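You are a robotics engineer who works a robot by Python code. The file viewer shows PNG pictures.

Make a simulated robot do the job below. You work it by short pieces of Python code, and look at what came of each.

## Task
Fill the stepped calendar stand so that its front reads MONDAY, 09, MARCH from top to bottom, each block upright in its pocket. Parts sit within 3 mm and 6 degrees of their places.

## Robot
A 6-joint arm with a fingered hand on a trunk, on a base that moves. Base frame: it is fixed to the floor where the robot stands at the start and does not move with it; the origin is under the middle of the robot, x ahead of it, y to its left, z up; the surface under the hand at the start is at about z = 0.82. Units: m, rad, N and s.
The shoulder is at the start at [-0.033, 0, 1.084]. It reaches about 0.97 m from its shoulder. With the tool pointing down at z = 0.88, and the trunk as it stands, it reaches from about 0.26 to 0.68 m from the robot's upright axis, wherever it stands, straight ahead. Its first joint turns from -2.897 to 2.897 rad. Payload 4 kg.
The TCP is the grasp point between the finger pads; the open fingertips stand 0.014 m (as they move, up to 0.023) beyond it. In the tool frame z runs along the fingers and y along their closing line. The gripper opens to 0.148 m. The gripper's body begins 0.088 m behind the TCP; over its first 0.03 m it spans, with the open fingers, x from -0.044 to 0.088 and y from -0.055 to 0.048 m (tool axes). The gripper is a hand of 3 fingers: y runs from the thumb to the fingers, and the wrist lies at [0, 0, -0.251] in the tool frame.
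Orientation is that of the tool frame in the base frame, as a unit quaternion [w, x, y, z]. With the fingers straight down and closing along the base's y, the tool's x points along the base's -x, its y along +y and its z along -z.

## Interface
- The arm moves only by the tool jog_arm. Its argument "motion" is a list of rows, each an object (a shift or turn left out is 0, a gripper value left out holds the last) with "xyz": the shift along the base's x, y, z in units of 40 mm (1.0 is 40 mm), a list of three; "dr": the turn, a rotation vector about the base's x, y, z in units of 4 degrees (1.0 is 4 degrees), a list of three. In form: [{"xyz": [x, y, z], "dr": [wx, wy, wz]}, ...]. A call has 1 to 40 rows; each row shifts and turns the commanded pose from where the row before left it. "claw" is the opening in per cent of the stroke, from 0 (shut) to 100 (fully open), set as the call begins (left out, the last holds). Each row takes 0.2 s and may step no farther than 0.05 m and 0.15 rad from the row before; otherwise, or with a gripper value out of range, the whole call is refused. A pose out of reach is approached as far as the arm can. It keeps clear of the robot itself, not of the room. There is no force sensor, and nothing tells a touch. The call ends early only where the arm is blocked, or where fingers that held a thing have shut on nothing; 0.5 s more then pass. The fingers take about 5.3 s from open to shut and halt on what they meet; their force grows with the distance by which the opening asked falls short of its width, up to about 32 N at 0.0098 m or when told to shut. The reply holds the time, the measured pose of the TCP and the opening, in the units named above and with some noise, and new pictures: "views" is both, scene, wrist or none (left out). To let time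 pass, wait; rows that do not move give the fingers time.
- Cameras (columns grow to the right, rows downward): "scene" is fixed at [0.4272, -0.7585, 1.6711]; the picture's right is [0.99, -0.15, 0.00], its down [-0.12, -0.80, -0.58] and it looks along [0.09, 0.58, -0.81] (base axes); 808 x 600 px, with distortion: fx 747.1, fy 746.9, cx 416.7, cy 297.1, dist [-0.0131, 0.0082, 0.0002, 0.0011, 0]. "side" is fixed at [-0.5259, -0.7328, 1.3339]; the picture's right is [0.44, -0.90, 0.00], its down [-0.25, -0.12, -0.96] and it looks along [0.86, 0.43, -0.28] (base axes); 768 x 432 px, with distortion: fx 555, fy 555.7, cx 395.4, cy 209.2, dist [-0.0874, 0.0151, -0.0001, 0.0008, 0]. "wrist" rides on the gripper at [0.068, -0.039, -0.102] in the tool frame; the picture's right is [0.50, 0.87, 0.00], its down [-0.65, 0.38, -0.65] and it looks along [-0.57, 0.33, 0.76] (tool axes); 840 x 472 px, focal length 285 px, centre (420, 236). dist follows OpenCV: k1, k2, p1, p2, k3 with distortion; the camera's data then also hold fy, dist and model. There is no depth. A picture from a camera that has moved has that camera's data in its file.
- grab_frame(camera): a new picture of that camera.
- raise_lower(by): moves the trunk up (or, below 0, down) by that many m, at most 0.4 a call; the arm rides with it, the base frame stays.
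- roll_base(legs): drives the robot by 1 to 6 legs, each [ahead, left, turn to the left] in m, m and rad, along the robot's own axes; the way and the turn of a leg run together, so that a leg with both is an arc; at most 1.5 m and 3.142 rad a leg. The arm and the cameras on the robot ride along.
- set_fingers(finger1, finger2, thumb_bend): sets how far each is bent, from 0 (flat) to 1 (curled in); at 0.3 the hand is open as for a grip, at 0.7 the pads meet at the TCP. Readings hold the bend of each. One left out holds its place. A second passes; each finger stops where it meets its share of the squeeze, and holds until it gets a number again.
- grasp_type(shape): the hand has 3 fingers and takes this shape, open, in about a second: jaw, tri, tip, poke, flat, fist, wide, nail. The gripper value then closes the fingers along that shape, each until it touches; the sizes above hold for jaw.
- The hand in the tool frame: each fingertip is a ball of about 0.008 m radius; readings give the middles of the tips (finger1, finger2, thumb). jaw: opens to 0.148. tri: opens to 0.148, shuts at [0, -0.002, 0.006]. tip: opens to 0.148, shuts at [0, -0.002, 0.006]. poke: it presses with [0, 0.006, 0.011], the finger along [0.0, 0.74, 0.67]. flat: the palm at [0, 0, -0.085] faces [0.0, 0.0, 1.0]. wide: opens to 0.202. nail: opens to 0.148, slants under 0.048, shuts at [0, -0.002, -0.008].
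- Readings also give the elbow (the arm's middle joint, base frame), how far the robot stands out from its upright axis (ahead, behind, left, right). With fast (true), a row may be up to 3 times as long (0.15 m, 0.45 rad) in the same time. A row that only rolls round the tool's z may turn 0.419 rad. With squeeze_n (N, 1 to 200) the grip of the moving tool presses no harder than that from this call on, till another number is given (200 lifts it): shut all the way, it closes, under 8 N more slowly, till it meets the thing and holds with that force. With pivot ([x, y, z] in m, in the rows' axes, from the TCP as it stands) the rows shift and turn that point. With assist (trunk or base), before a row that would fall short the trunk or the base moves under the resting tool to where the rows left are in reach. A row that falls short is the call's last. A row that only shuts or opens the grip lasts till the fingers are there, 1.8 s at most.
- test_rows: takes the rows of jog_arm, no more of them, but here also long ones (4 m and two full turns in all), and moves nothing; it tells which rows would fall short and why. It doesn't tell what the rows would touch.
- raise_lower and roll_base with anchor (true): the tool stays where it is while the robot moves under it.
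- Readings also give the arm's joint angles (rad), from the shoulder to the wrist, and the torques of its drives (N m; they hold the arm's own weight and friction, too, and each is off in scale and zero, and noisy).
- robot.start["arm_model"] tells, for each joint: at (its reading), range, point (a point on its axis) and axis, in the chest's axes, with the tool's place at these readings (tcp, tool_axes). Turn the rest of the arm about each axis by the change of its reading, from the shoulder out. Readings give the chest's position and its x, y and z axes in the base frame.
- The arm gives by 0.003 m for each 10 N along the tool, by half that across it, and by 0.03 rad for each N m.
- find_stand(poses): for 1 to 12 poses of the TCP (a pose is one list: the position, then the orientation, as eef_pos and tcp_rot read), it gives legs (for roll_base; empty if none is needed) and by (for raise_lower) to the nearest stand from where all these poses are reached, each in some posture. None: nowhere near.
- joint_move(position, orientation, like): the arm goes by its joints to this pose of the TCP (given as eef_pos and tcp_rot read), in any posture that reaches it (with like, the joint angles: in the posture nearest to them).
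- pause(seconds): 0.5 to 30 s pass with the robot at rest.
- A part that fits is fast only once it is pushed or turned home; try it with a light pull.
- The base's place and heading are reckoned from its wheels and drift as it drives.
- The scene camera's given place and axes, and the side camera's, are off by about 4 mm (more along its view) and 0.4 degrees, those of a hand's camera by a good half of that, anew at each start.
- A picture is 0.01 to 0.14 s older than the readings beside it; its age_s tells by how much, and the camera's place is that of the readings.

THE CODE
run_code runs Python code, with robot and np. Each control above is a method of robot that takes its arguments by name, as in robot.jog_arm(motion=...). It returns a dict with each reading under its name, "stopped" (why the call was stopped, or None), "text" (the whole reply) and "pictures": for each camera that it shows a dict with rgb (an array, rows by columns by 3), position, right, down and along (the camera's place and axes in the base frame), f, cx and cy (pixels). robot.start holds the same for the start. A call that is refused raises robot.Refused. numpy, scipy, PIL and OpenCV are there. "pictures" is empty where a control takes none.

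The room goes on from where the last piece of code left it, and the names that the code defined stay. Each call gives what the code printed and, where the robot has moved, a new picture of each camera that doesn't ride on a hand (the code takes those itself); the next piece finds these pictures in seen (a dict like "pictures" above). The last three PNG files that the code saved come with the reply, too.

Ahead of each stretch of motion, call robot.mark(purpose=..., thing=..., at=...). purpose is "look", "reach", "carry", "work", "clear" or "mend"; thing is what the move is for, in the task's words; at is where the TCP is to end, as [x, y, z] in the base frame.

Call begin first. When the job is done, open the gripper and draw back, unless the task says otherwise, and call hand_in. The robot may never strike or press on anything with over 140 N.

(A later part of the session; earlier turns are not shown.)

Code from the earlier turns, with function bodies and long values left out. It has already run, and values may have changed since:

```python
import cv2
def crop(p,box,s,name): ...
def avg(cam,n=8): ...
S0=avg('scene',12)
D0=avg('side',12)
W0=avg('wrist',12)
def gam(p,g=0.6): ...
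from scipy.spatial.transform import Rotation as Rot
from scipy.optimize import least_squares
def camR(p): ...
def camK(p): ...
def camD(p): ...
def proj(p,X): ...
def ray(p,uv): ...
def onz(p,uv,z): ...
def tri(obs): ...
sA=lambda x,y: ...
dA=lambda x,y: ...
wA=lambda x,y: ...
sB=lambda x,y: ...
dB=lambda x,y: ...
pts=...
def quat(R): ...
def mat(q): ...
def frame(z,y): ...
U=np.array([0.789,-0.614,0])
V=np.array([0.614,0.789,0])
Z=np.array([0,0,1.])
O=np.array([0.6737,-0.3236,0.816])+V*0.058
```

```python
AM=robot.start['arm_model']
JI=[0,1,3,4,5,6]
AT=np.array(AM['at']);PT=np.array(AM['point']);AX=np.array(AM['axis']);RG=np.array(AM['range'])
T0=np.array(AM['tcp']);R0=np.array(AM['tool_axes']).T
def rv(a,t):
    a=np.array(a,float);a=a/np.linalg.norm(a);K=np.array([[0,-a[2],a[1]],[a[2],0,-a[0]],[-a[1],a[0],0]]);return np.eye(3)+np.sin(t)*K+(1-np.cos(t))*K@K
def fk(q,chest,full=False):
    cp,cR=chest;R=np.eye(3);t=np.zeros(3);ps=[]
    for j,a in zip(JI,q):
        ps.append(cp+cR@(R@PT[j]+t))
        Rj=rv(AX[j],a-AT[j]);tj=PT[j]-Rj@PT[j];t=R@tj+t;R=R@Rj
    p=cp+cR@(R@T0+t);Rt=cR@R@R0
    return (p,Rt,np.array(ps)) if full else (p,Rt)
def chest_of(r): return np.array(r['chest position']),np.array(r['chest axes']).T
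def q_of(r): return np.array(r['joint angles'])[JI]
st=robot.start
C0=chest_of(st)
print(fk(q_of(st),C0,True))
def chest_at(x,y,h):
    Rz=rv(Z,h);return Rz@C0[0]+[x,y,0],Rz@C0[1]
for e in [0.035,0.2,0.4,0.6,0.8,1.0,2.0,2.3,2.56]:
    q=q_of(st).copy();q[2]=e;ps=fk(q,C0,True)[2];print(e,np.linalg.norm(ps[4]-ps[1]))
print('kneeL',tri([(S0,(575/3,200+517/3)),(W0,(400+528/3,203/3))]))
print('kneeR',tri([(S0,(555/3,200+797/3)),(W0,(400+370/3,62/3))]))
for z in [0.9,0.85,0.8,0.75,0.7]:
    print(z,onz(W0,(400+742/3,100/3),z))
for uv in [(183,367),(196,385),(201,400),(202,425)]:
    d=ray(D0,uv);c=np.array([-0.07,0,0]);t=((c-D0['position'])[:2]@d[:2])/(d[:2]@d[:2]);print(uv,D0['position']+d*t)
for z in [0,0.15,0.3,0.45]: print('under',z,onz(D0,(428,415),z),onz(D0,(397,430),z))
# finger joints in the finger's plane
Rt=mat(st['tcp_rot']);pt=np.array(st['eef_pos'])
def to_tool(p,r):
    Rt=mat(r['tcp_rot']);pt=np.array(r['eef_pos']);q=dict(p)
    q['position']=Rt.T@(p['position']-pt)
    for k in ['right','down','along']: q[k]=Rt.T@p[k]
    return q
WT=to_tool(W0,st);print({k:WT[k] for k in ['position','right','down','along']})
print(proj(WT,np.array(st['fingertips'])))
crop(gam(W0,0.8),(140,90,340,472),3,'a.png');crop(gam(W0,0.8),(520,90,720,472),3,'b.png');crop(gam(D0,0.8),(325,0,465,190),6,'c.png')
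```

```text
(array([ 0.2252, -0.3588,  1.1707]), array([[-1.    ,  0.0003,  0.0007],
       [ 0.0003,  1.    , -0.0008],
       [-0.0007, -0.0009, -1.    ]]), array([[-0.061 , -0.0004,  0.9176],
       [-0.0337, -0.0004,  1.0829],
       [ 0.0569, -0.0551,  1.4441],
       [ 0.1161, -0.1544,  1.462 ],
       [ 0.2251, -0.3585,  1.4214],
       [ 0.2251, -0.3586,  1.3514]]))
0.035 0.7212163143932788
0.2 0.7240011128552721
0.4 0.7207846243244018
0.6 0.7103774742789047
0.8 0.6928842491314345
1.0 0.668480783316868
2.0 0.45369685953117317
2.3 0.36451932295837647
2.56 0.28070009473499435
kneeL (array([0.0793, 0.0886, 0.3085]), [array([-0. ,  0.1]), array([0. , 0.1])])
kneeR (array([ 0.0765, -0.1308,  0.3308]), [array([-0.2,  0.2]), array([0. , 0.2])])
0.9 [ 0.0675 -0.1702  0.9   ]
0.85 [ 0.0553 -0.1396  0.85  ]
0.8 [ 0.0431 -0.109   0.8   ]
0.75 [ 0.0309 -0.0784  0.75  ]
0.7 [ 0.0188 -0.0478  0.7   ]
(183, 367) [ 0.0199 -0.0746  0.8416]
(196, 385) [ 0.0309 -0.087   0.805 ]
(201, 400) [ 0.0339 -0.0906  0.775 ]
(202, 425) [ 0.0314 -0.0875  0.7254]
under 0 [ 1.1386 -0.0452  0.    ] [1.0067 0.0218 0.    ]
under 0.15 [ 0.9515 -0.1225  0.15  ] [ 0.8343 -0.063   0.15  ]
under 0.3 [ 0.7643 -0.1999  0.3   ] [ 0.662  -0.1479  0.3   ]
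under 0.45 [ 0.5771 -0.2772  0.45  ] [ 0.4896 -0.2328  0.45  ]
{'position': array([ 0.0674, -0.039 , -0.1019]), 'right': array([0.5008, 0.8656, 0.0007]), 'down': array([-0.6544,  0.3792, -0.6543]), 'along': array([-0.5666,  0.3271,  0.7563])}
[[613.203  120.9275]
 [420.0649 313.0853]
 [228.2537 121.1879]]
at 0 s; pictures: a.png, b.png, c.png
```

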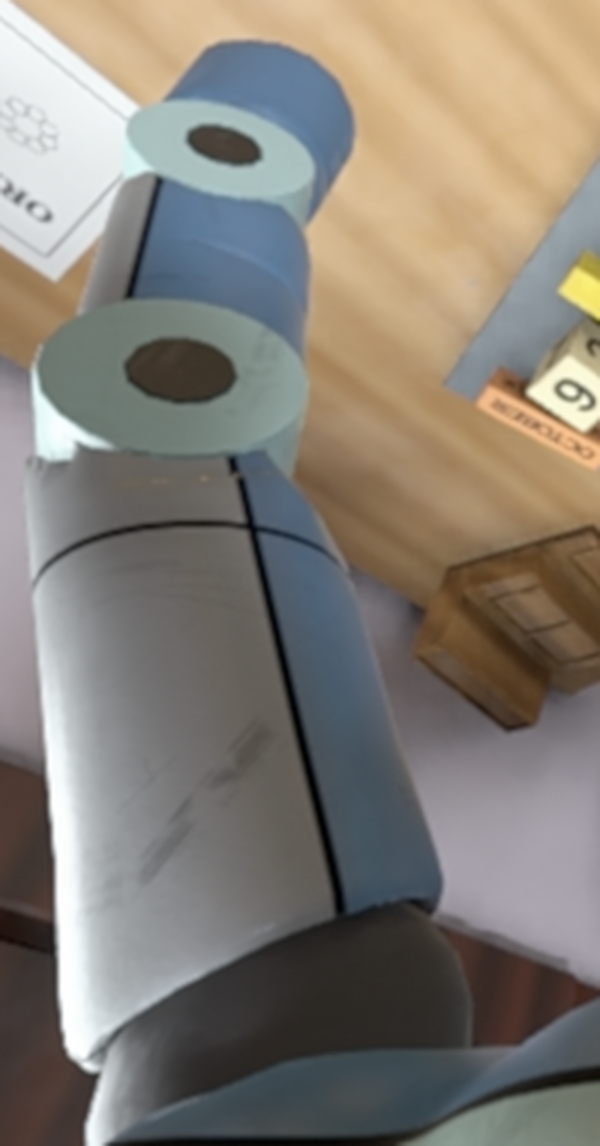

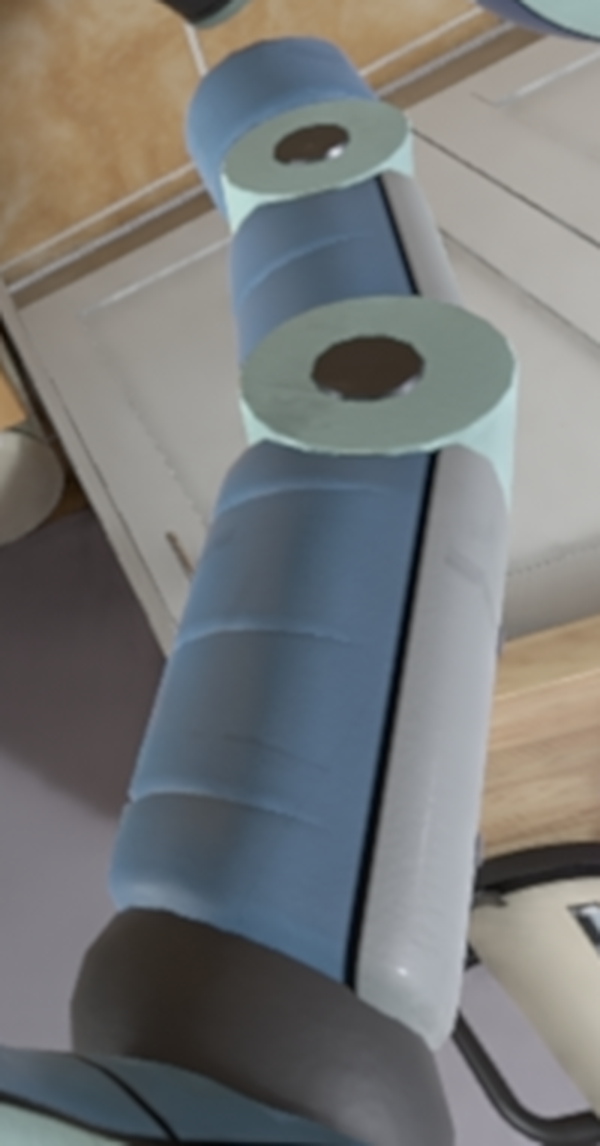

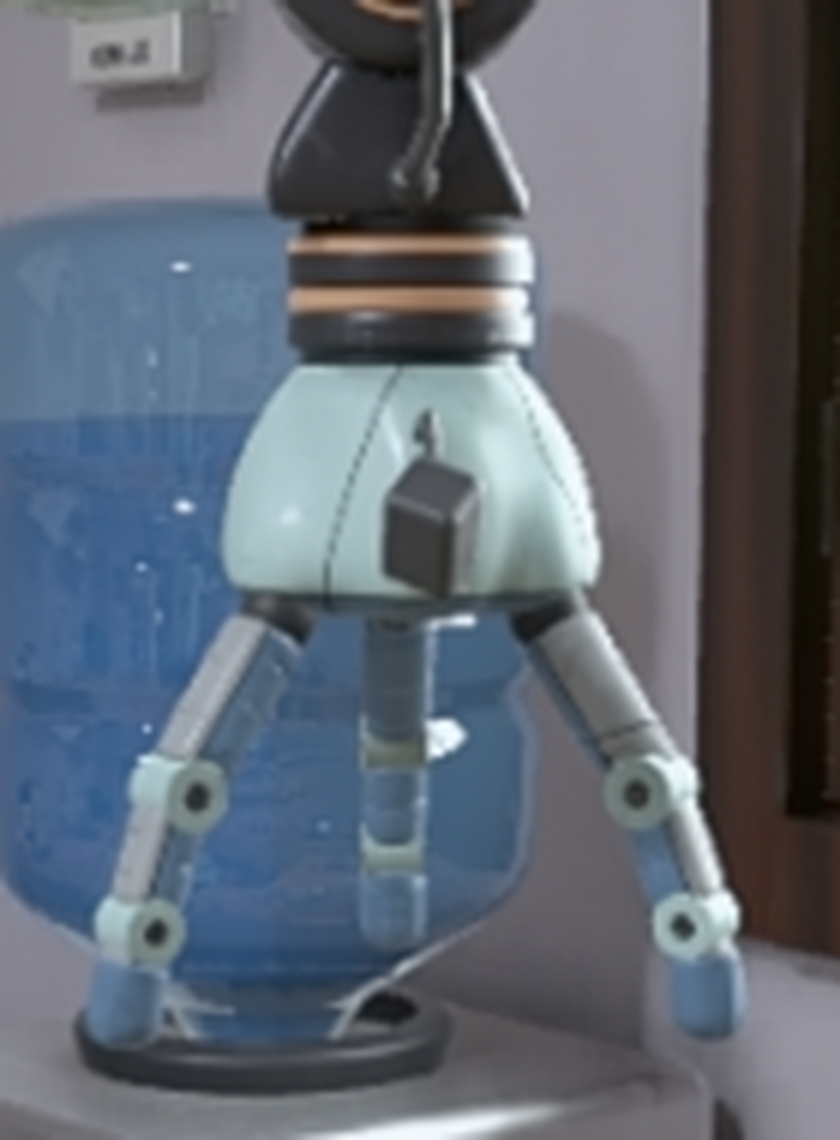

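```python
import time
TN=np.array([0.910,-0.414,0]);TL=np.array([0.414,0.910,0])
t0=time.time()
for lat in [-0.3,-0.15,0,0.08]:
    for dep in [0.80,0.82,0.84,0.86]:
        p=TN*dep+TL*lat+Z*0.88
        r=robot.find_stand(poses=[list(map(float,p))+quat(frame(-Z,U))])
        L=r['legs']
        print(lat,dep,L,r['by'],None if not L else (np.array([L[0][0],L[0][1],0])@np.c_[TN,TL]))
print(time.time()-t0)
print('foot',onz(W0,(400+315/3,50/3),0.03),onz(W0,(400+450/3,155/3),0.03),onz(S0,(465/3,200+970/3),0.03),onz(S0,(650/3,200+665/3),0.03))
print('leg',onz(W0,(400+185/3,292/3),0.0)@np.c_[TN,TL],onz(W0,(400+210/3,345/3),0.0)@np.c_[TN,TL])
crop(gam(D0,0.5),(270,330,520,432),5,'a.png')
```

```text
-0.3 0.8 [[0.075, -0.375, 0.0]] 0.0 [ 0.2235 -0.3102]
-0.3 0.82 [[0.075, -0.375, 0.0]] 0.0 [ 0.2235 -0.3102]
-0.3 0.84 [[0.075, -0.375, 0.0]] 0.0 [ 0.2235 -0.3102]
-0.3 0.86 [[0.075, -0.375, 0.0]] 0.0 [ 0.2235 -0.3102]
-0.15 0.8 [[0.075, -0.375, 0.0]] 0.0 [ 0.2235 -0.3102]
-0.15 0.82 [[0.075, -0.375, 0.0]] 0.0 [ 0.2235 -0.3102]
-0.15 0.84 [[0.075, -0.375, 0.0]] 0.0 [ 0.2235 -0.3102]
-0.15 0.86 [[0.075, -0.3, 0.0], [0.0, 0.0, -1.571]] 0.0 [ 0.1924 -0.2419]
0 0.8 [[0.075, -0.3, 0.0], [0.0, 0.0, 0.262]] 0.0 [ 0.1924 -0.2419]
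0 0.82 [[0.075, -0.3, 0.0], [0.0, 0.0, -1.571]] 0.0 [ 0.1924 -0.2419]
0 0.84 None None None
0 0.86 None None None
0.08 0.8 [[0.3, 0.225, 0.0], [0.0, 0.0, 0.262]] 0.0 [0.1799 0.329 ]
0.08 0.82 [[0.3, 0.225, 0.0], [0.0, 0.0, 1.047]] 0.0 [0.1799 0.329 ]
0.08 0.84 None None None
0.08 0.86 None None None
6.303077936172485
foot [ 0.0733 -0.1086  0.03  ] [0.0689 0.1039 0.03  ] [-0.0646 -0.1179  0.03  ] [0.0712 0.1136 0.03  ]
leg [0.3656 0.0792] [0.372  0.1618]
at 0 s; pictures: scene, side, a.png
```

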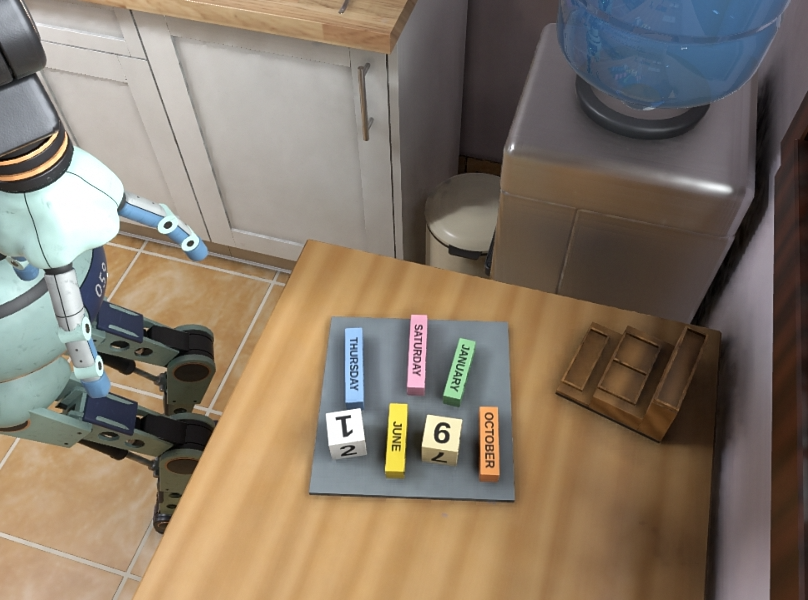

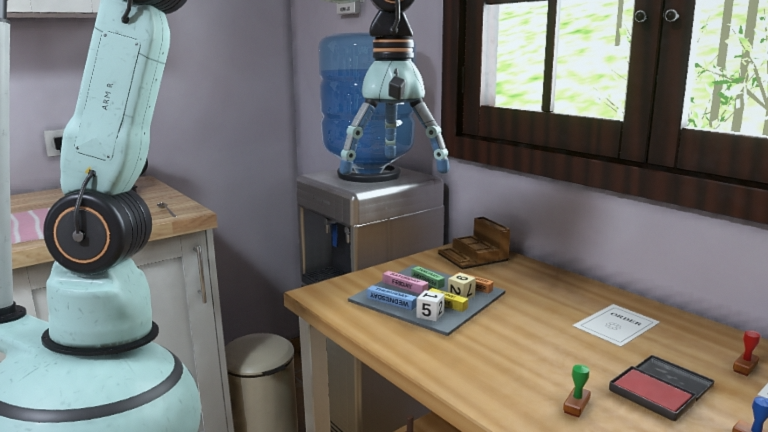

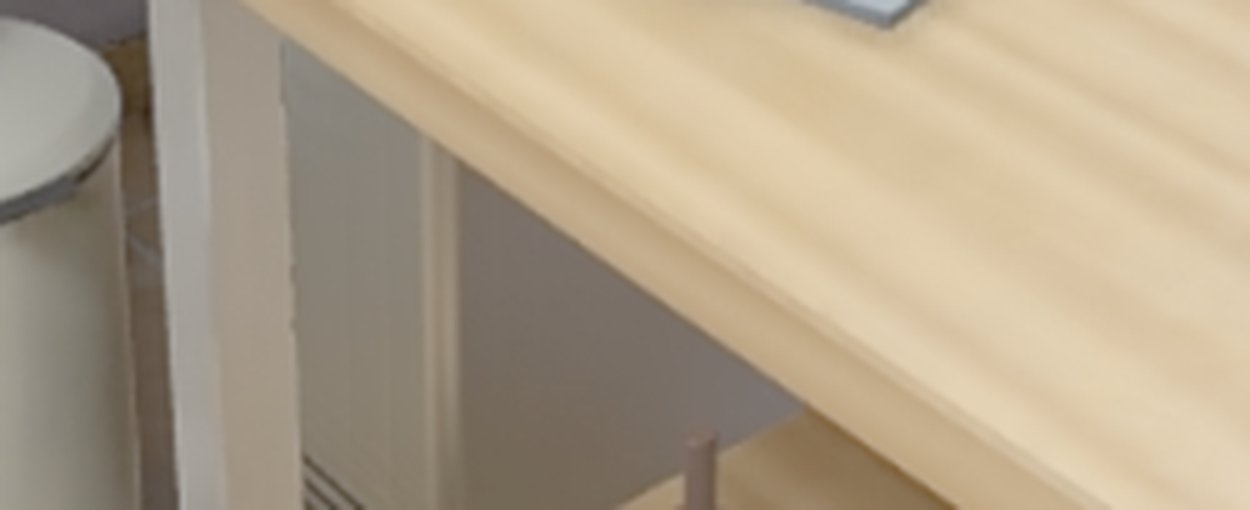

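```python
from scipy.interpolate import CubicSpline, PchipInterpolator
from scipy.spatial.transform import Slerp
cur=dict(st); CMD=[np.array(st['eef_pos']),mat(st['tcp_rot'])]
LOG=[]
def ik(p,R,q0,chest):
    def f(q):
        a,B=fk(q,chest);return np.r_[a-p,0.3*Rot.from_matrix(B@R.T).as_rotvec()]
    s=least_squares(f,q0,method='lm');return s.x,np.linalg.norm(s.fun)
def seg(a,b,v=0.035,w=0.13,n=None):
    d=np.linalg.norm(b[0]-a[0]);r=Rot.from_matrix(b[1]@a[1].T).as_rotvec()
    n=n or max(1,int(np.ceil(max(d/v,np.linalg.norm(r)/w)-1e-6)))
    return [(a[0]+(b[0]-a[0])*k/n,Rot.from_rotvec(r*k/n).as_matrix()@a[1]) for k in range(1,n+1)]
def path(wps,v=0.035,w=0.13,smooth=1,start=None):
    a=tuple(start or CMD);out=[a]
    for b in wps:
        out+=seg(a,b,b[2] if len(b)>2 else v,w);a=b
    if smooth:
        out=[out[0]]+out+[out[-1]]
        for s in range(smooth):
            new=[out[0]]
            for i in range(1,len(out)-1):
                r=(Rot.from_matrix(out[i-1][1]@out[i][1].T).as_rotvec()+Rot.from_matrix(out[i+1][1]@out[i][1].T).as_rotvec())/4
                new.append(((out[i-1][0]+2*out[i][0]+out[i+1][0])/4,Rot.from_rotvec(r).as_matrix()@out[i][1]))
            out=new+[out[-1]]
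    return out[1:]
def rows(ps,start=None):
    a=start or CMD;o=[]
    for b in ps:
        o.append({'xyz':[float(x) for x in (b[0]-a[0])/0.04],'dr':[float(x) for x in np.degrees(Rot.from_matrix(b[1]@a[1].T).as_rotvec())/4]});a=b
    return o
def jcheck(ps,q=None,chest=None,every=4):
    q=q_of(cur) if q is None else q;chest=chest or chest_of(cur);Q=[];em=0
    for p,R in ps:
        q,e=ik(p,R,q,chest);Q.append(q);em=max(em,e)
    Q=np.array(Q);m=np.minimum(Q-RG[JI,0],RG[JI,1]-Q).min(0)
    print('n',len(ps),'err %.4f'%em,'margins',m.round(2),'maxstep',np.abs(np.diff(Q,axis=0)).max(0).round(2) if len(Q)>1 else 0,'end',q.round(2));return Q
def note(r):
    global cur
    cur=r;LOG.append({k:v for k,v in r.items() if k not in('pictures','text')})
    print('t',r['clock'],'stop',r['stopped'],'pos',r['eef_pos'],'dp',(np.array(r['eef_pos'])-CMD[0]).round(4),'dr',np.degrees(Rot.from_matrix(mat(r['tcp_rot'])@CMD[1].T).as_rotvec()).round(2),'w',r['width'],'bend',r['bend'],'\n  tips',r['fingertips'],'q',r['joint angles'],'chest',r['chest position'])
def go(ps,**kw):
    r=robot.jog_arm(motion=rows(ps),**kw)
    CMD[0],CMD[1]=ps[-1][0].copy(),ps[-1][1].copy()
    note(r)
    if r['stopped']: print(r['text'])
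    return r
VIEWS={'0':(W0,dict(st))}
def snap(name,n=6):
    w=avg('wrist',n);VIEWS[name]=(w,{k:v for k,v in cur.items() if k!='pictures'});return w
Rs=CMD[1].copy()
mid=(np.array([0.47,-0.25,0.98]),rv(Z,np.radians(-122))@Rs)
end=(np.array([0.61,-0.275,0.92]),rv(TL,np.radians(-8))@rv(Z,np.radians(-197))@Rs)
p1=path([mid],w=0.145);p2=path([end],w=0.145,start=mid)
Q=jcheck(p1+p2)
print(robot.test_rows(motion=rows(p1+p2))['text'])
```

```text
n 29 err 0.0000 margins [1.81 1.24 0.91 2.72 0.62 0.4 ] maxstep [0.05 0.04 0.06 0.01 0.03 0.18] end [0.42 0.82 0.99 0.07 1.05 1.43]
every row is in reach
fingertips at the last pose, as now bent (base frame): [[0.667, -0.334, 0.925], [0.532, -0.293, 0.906], [0.635, -0.196, 0.913]]
at 0 s; pictures: scene, side
```

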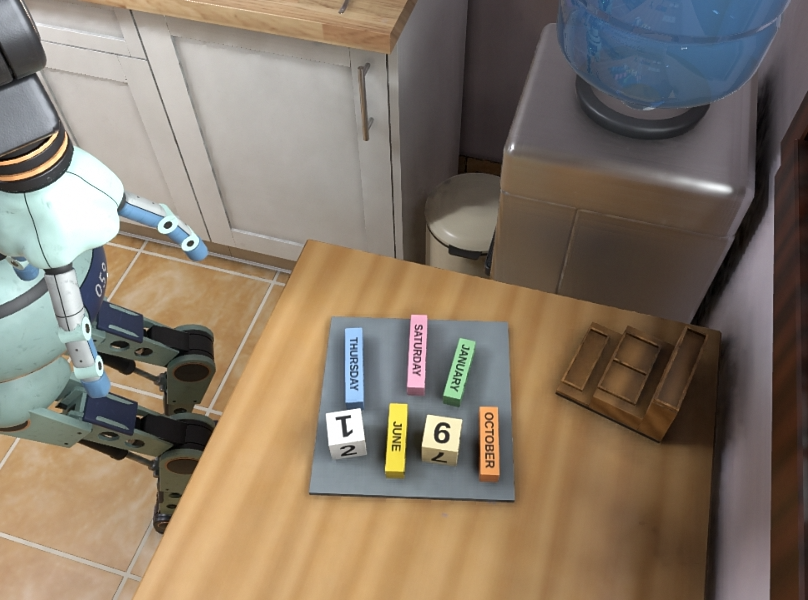

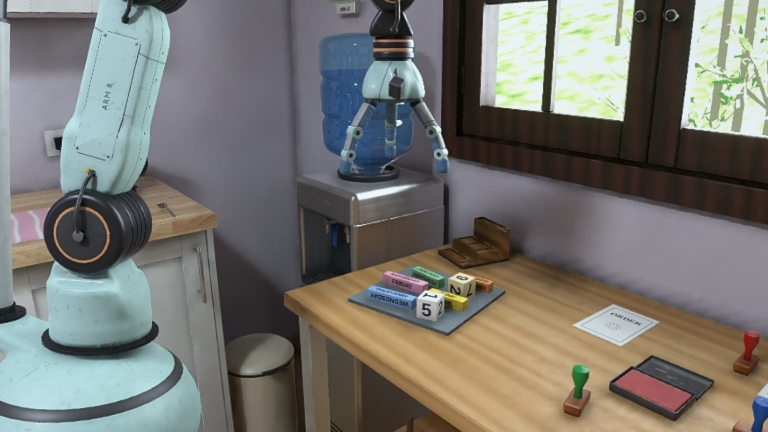

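```python
robot.mark(purpose='look',thing='hidden faces of the calendar blocks',at=[float(x) for x in end[0]])
go(p1,claw=85)
w=snap('1');S1=avg('scene',6);D1=avg('side',6)
crop(w,(0,0,840,472),2,'a.png')
```

```text
t 3.9 stop None pos [0.4698, -0.2497, 0.981] dp [-0.0002  0.0003  0.001 ] dr [ 0.06 -0.1  -0.  ] w 0.1253 bend [0.36, 0.36, 0.37] 
  tips [[0.0612, 0.0361, 0.0061], [-0.0611, 0.0351, 0.0063], [-0.0002, -0.0714, 0.0057]] q [0.487, 0.457, 0.0, 1.491, 0.089, 1.049, 0.035] chest [-0.0635, -0.0004, 1.0878]
at 4 s; pictures: scene, side, a.png
```

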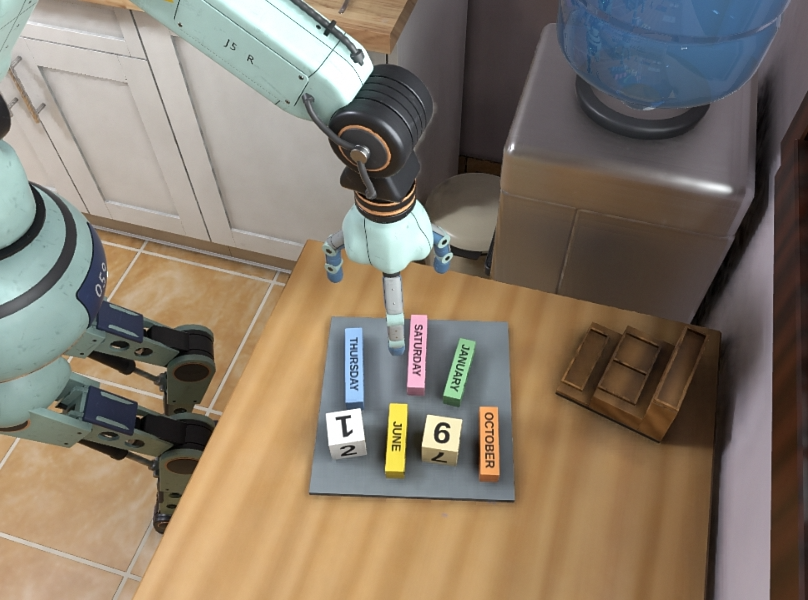

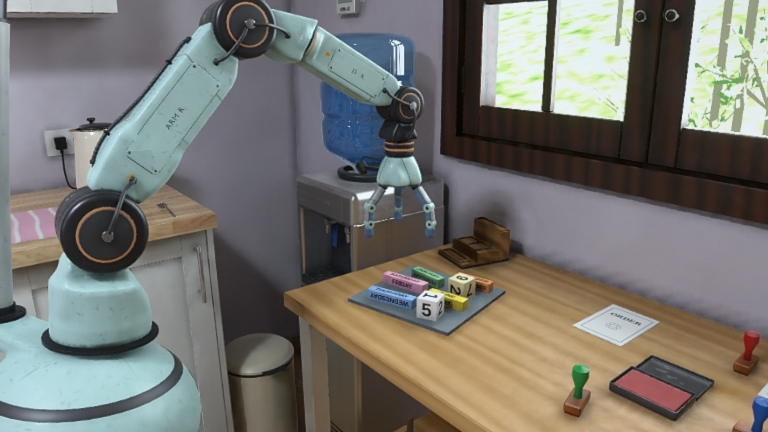

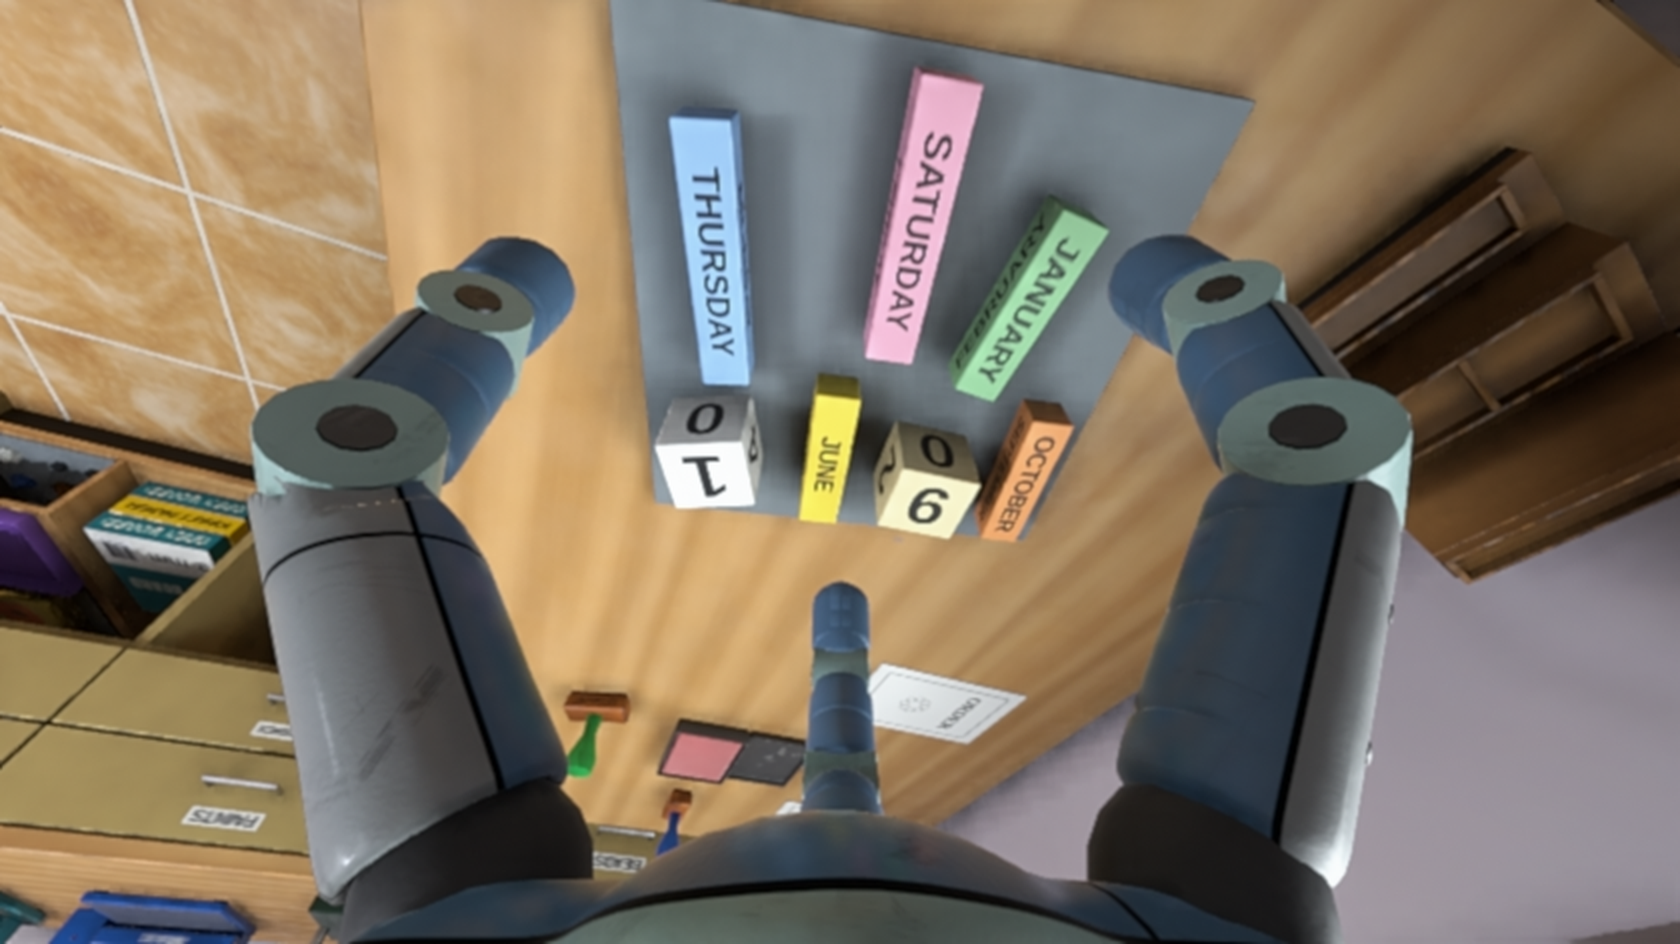

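```python
go(p2,claw=78)
w=snap('2');S2=avg('scene',6);D2=avg('side',6)
crop(w,(0,0,840,472),2,'a.png')
crop(VIEWS['1'][0],(315,180,545,280),7,'b.png')
```

```text
t 6.7 stop None pos [0.6119, -0.2741, 0.9197] dp [ 0.0019  0.0009 -0.0003] dr [-0.08  0.26  0.27] w 0.113 bend [0.39, 0.39, 0.4] 
  tips [[0.0566, 0.0327, 0.006], [-0.0567, 0.0323, 0.0056], [0.0003, -0.0656, 0.006]] q [0.412, 0.824, 0.0, 0.979, 0.066, 1.052, 1.433] chest [-0.0633, -0.0004, 1.0878]
at 7 s; pictures: scene, side, a.png, b.png
```

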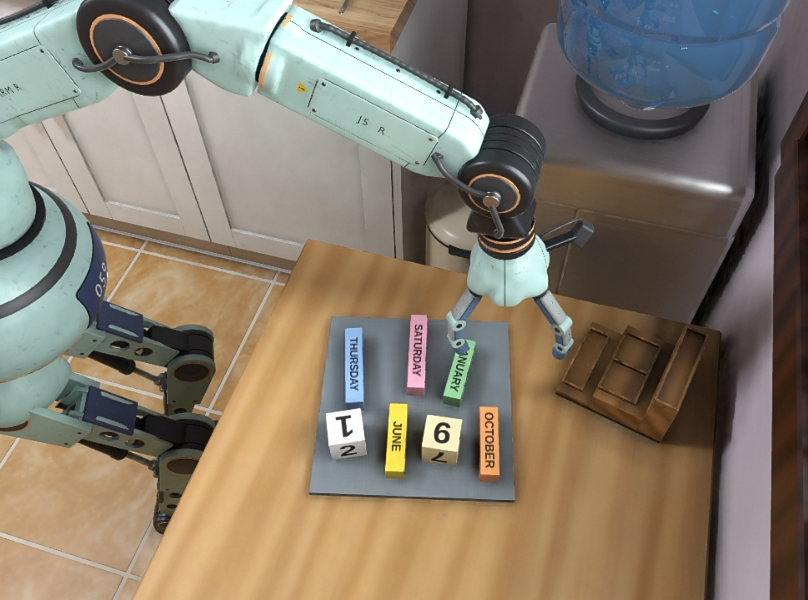

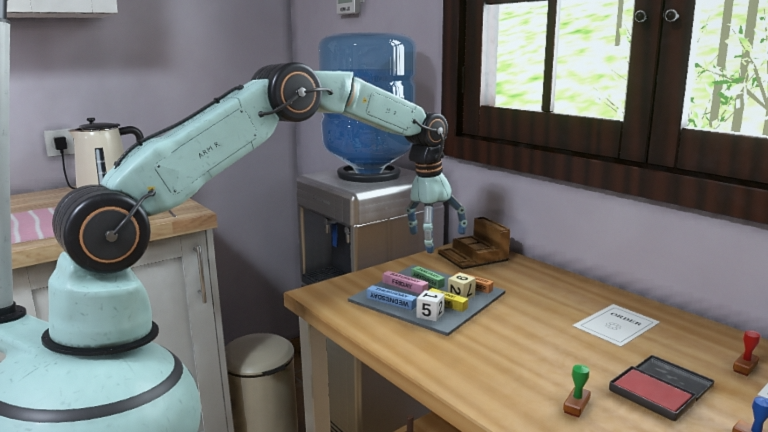

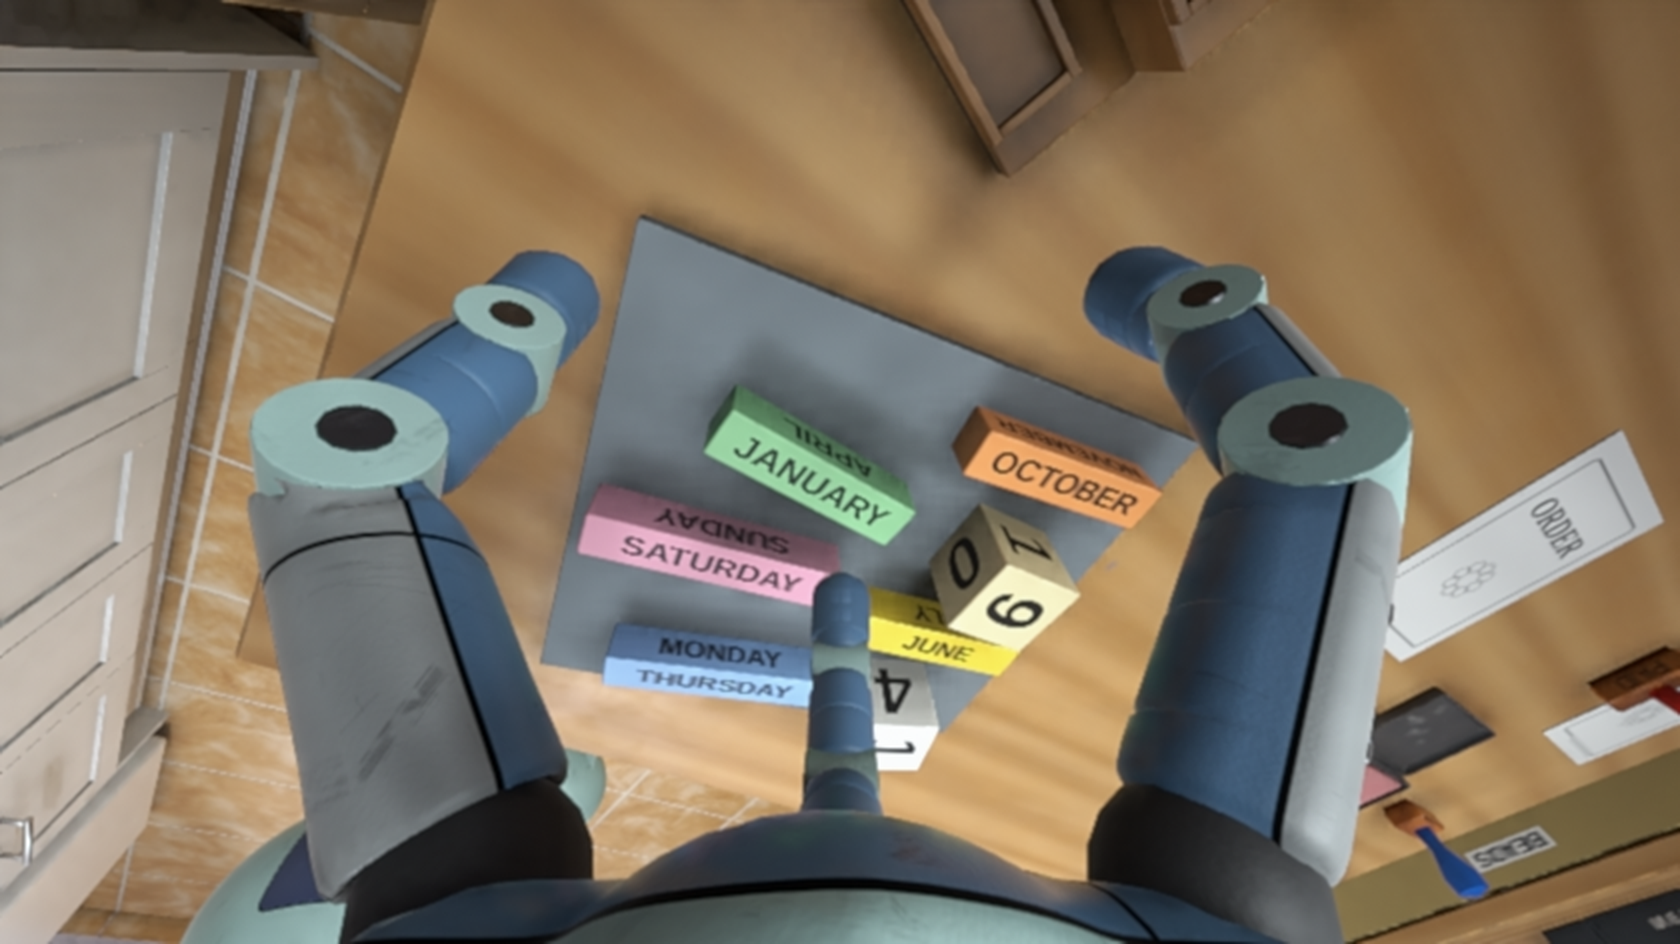

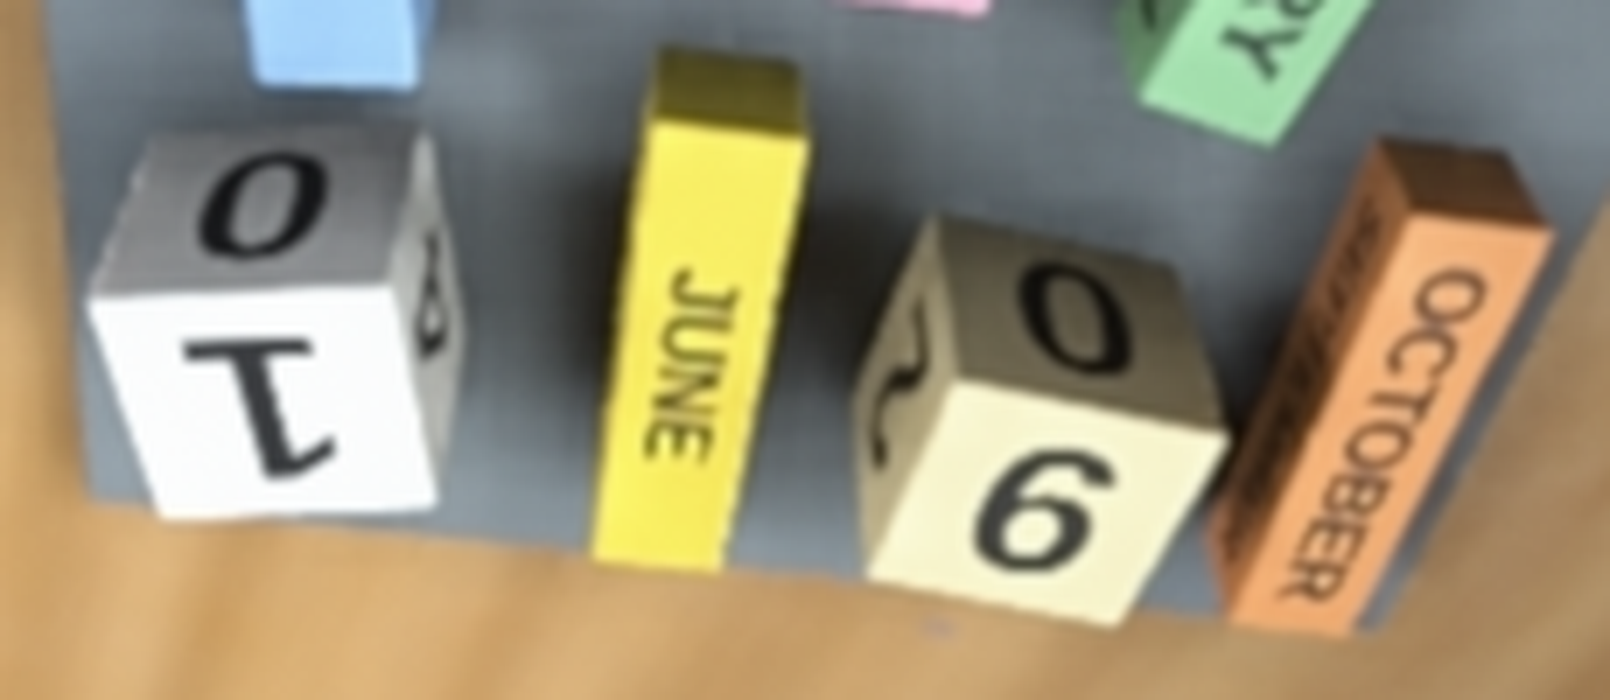

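```python
W1=VIEWS['1'][0];W2=VIEWS['2'][0]
def on_plane(p,uv,n,d):
    r=ray(p,uv);return p['position']+r*(d-n@p['position'])/(n@r)
FA={'f1':np.radians(30),'f2':np.radians(150),'th':np.radians(-90)}
def fplane(f,uv,off):
    a=FA[f];e=np.array([np.cos(a),np.sin(a),0]);n=np.array([-np.sin(a),np.cos(a),0]);n=n*np.sign(n@WT['position'])
    X=on_plane(WT,uv,n,off);return np.array([X@e,X[2]])
for off in [0.009,0.011]:
  for nm,th,f1 in [('0',[(214.7,138.7),(200.3,213.7)],[(623.7,138),(642.7,212.7)]),('1',[(239,149),(178,213.5)],[(610,144),(654,213)]),('2',[(255.5,157),(177.5,214.5)],[(601.5,146.5),(654,213)])]:
    a=[fplane('th',u,off) for u in th];b=[fplane('f1',u,off) for u in f1]
    print(off,nm,a,np.linalg.norm(a[0]-a[1]).round(4),b,np.linalg.norm(b[0]-b[1]).round(4))
crop(gam(W1,0.7),(295,0,635,280),5,'a.png')
crop(gam(W2,0.7),(260,95,610,395),5,'b.png')
crop(gam(W1,0.5),(640,60,840,300),6,'c.png')
```

```text
0.009 0 [array([ 0.0743, -0.0207]), array([ 0.0629, -0.0496])] 0.0311 [array([ 0.0742, -0.0197]), array([ 0.0635, -0.0494])] 0.0316
0.009 1 [array([ 0.0678, -0.0204]), array([ 0.0662, -0.0517])] 0.0314 [array([ 0.0705, -0.0196]), array([ 0.0651, -0.0506])] 0.0315
0.009 2 [array([ 0.063 , -0.0207]), array([ 0.0661, -0.0521])] 0.0315 [array([ 0.0684, -0.019 ]), array([ 0.0651, -0.0506])] 0.0318
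0.011 0 [array([ 0.0731, -0.0235]), array([ 0.0621, -0.0514])] 0.03 [array([ 0.073 , -0.0225]), array([ 0.0627, -0.0512])] 0.0305
0.011 1 [array([ 0.0668, -0.0232]), array([ 0.0653, -0.0535])] 0.0303 [array([ 0.0694, -0.0224]), array([ 0.0642, -0.0524])] 0.0304
0.011 2 [array([ 0.0622, -0.0235]), array([ 0.0652, -0.0538])] 0.0304 [array([ 0.0674, -0.0218]), array([ 0.0642, -0.0524])] 0.0307
at 7 s; pictures: a.png, b.png, c.png
```

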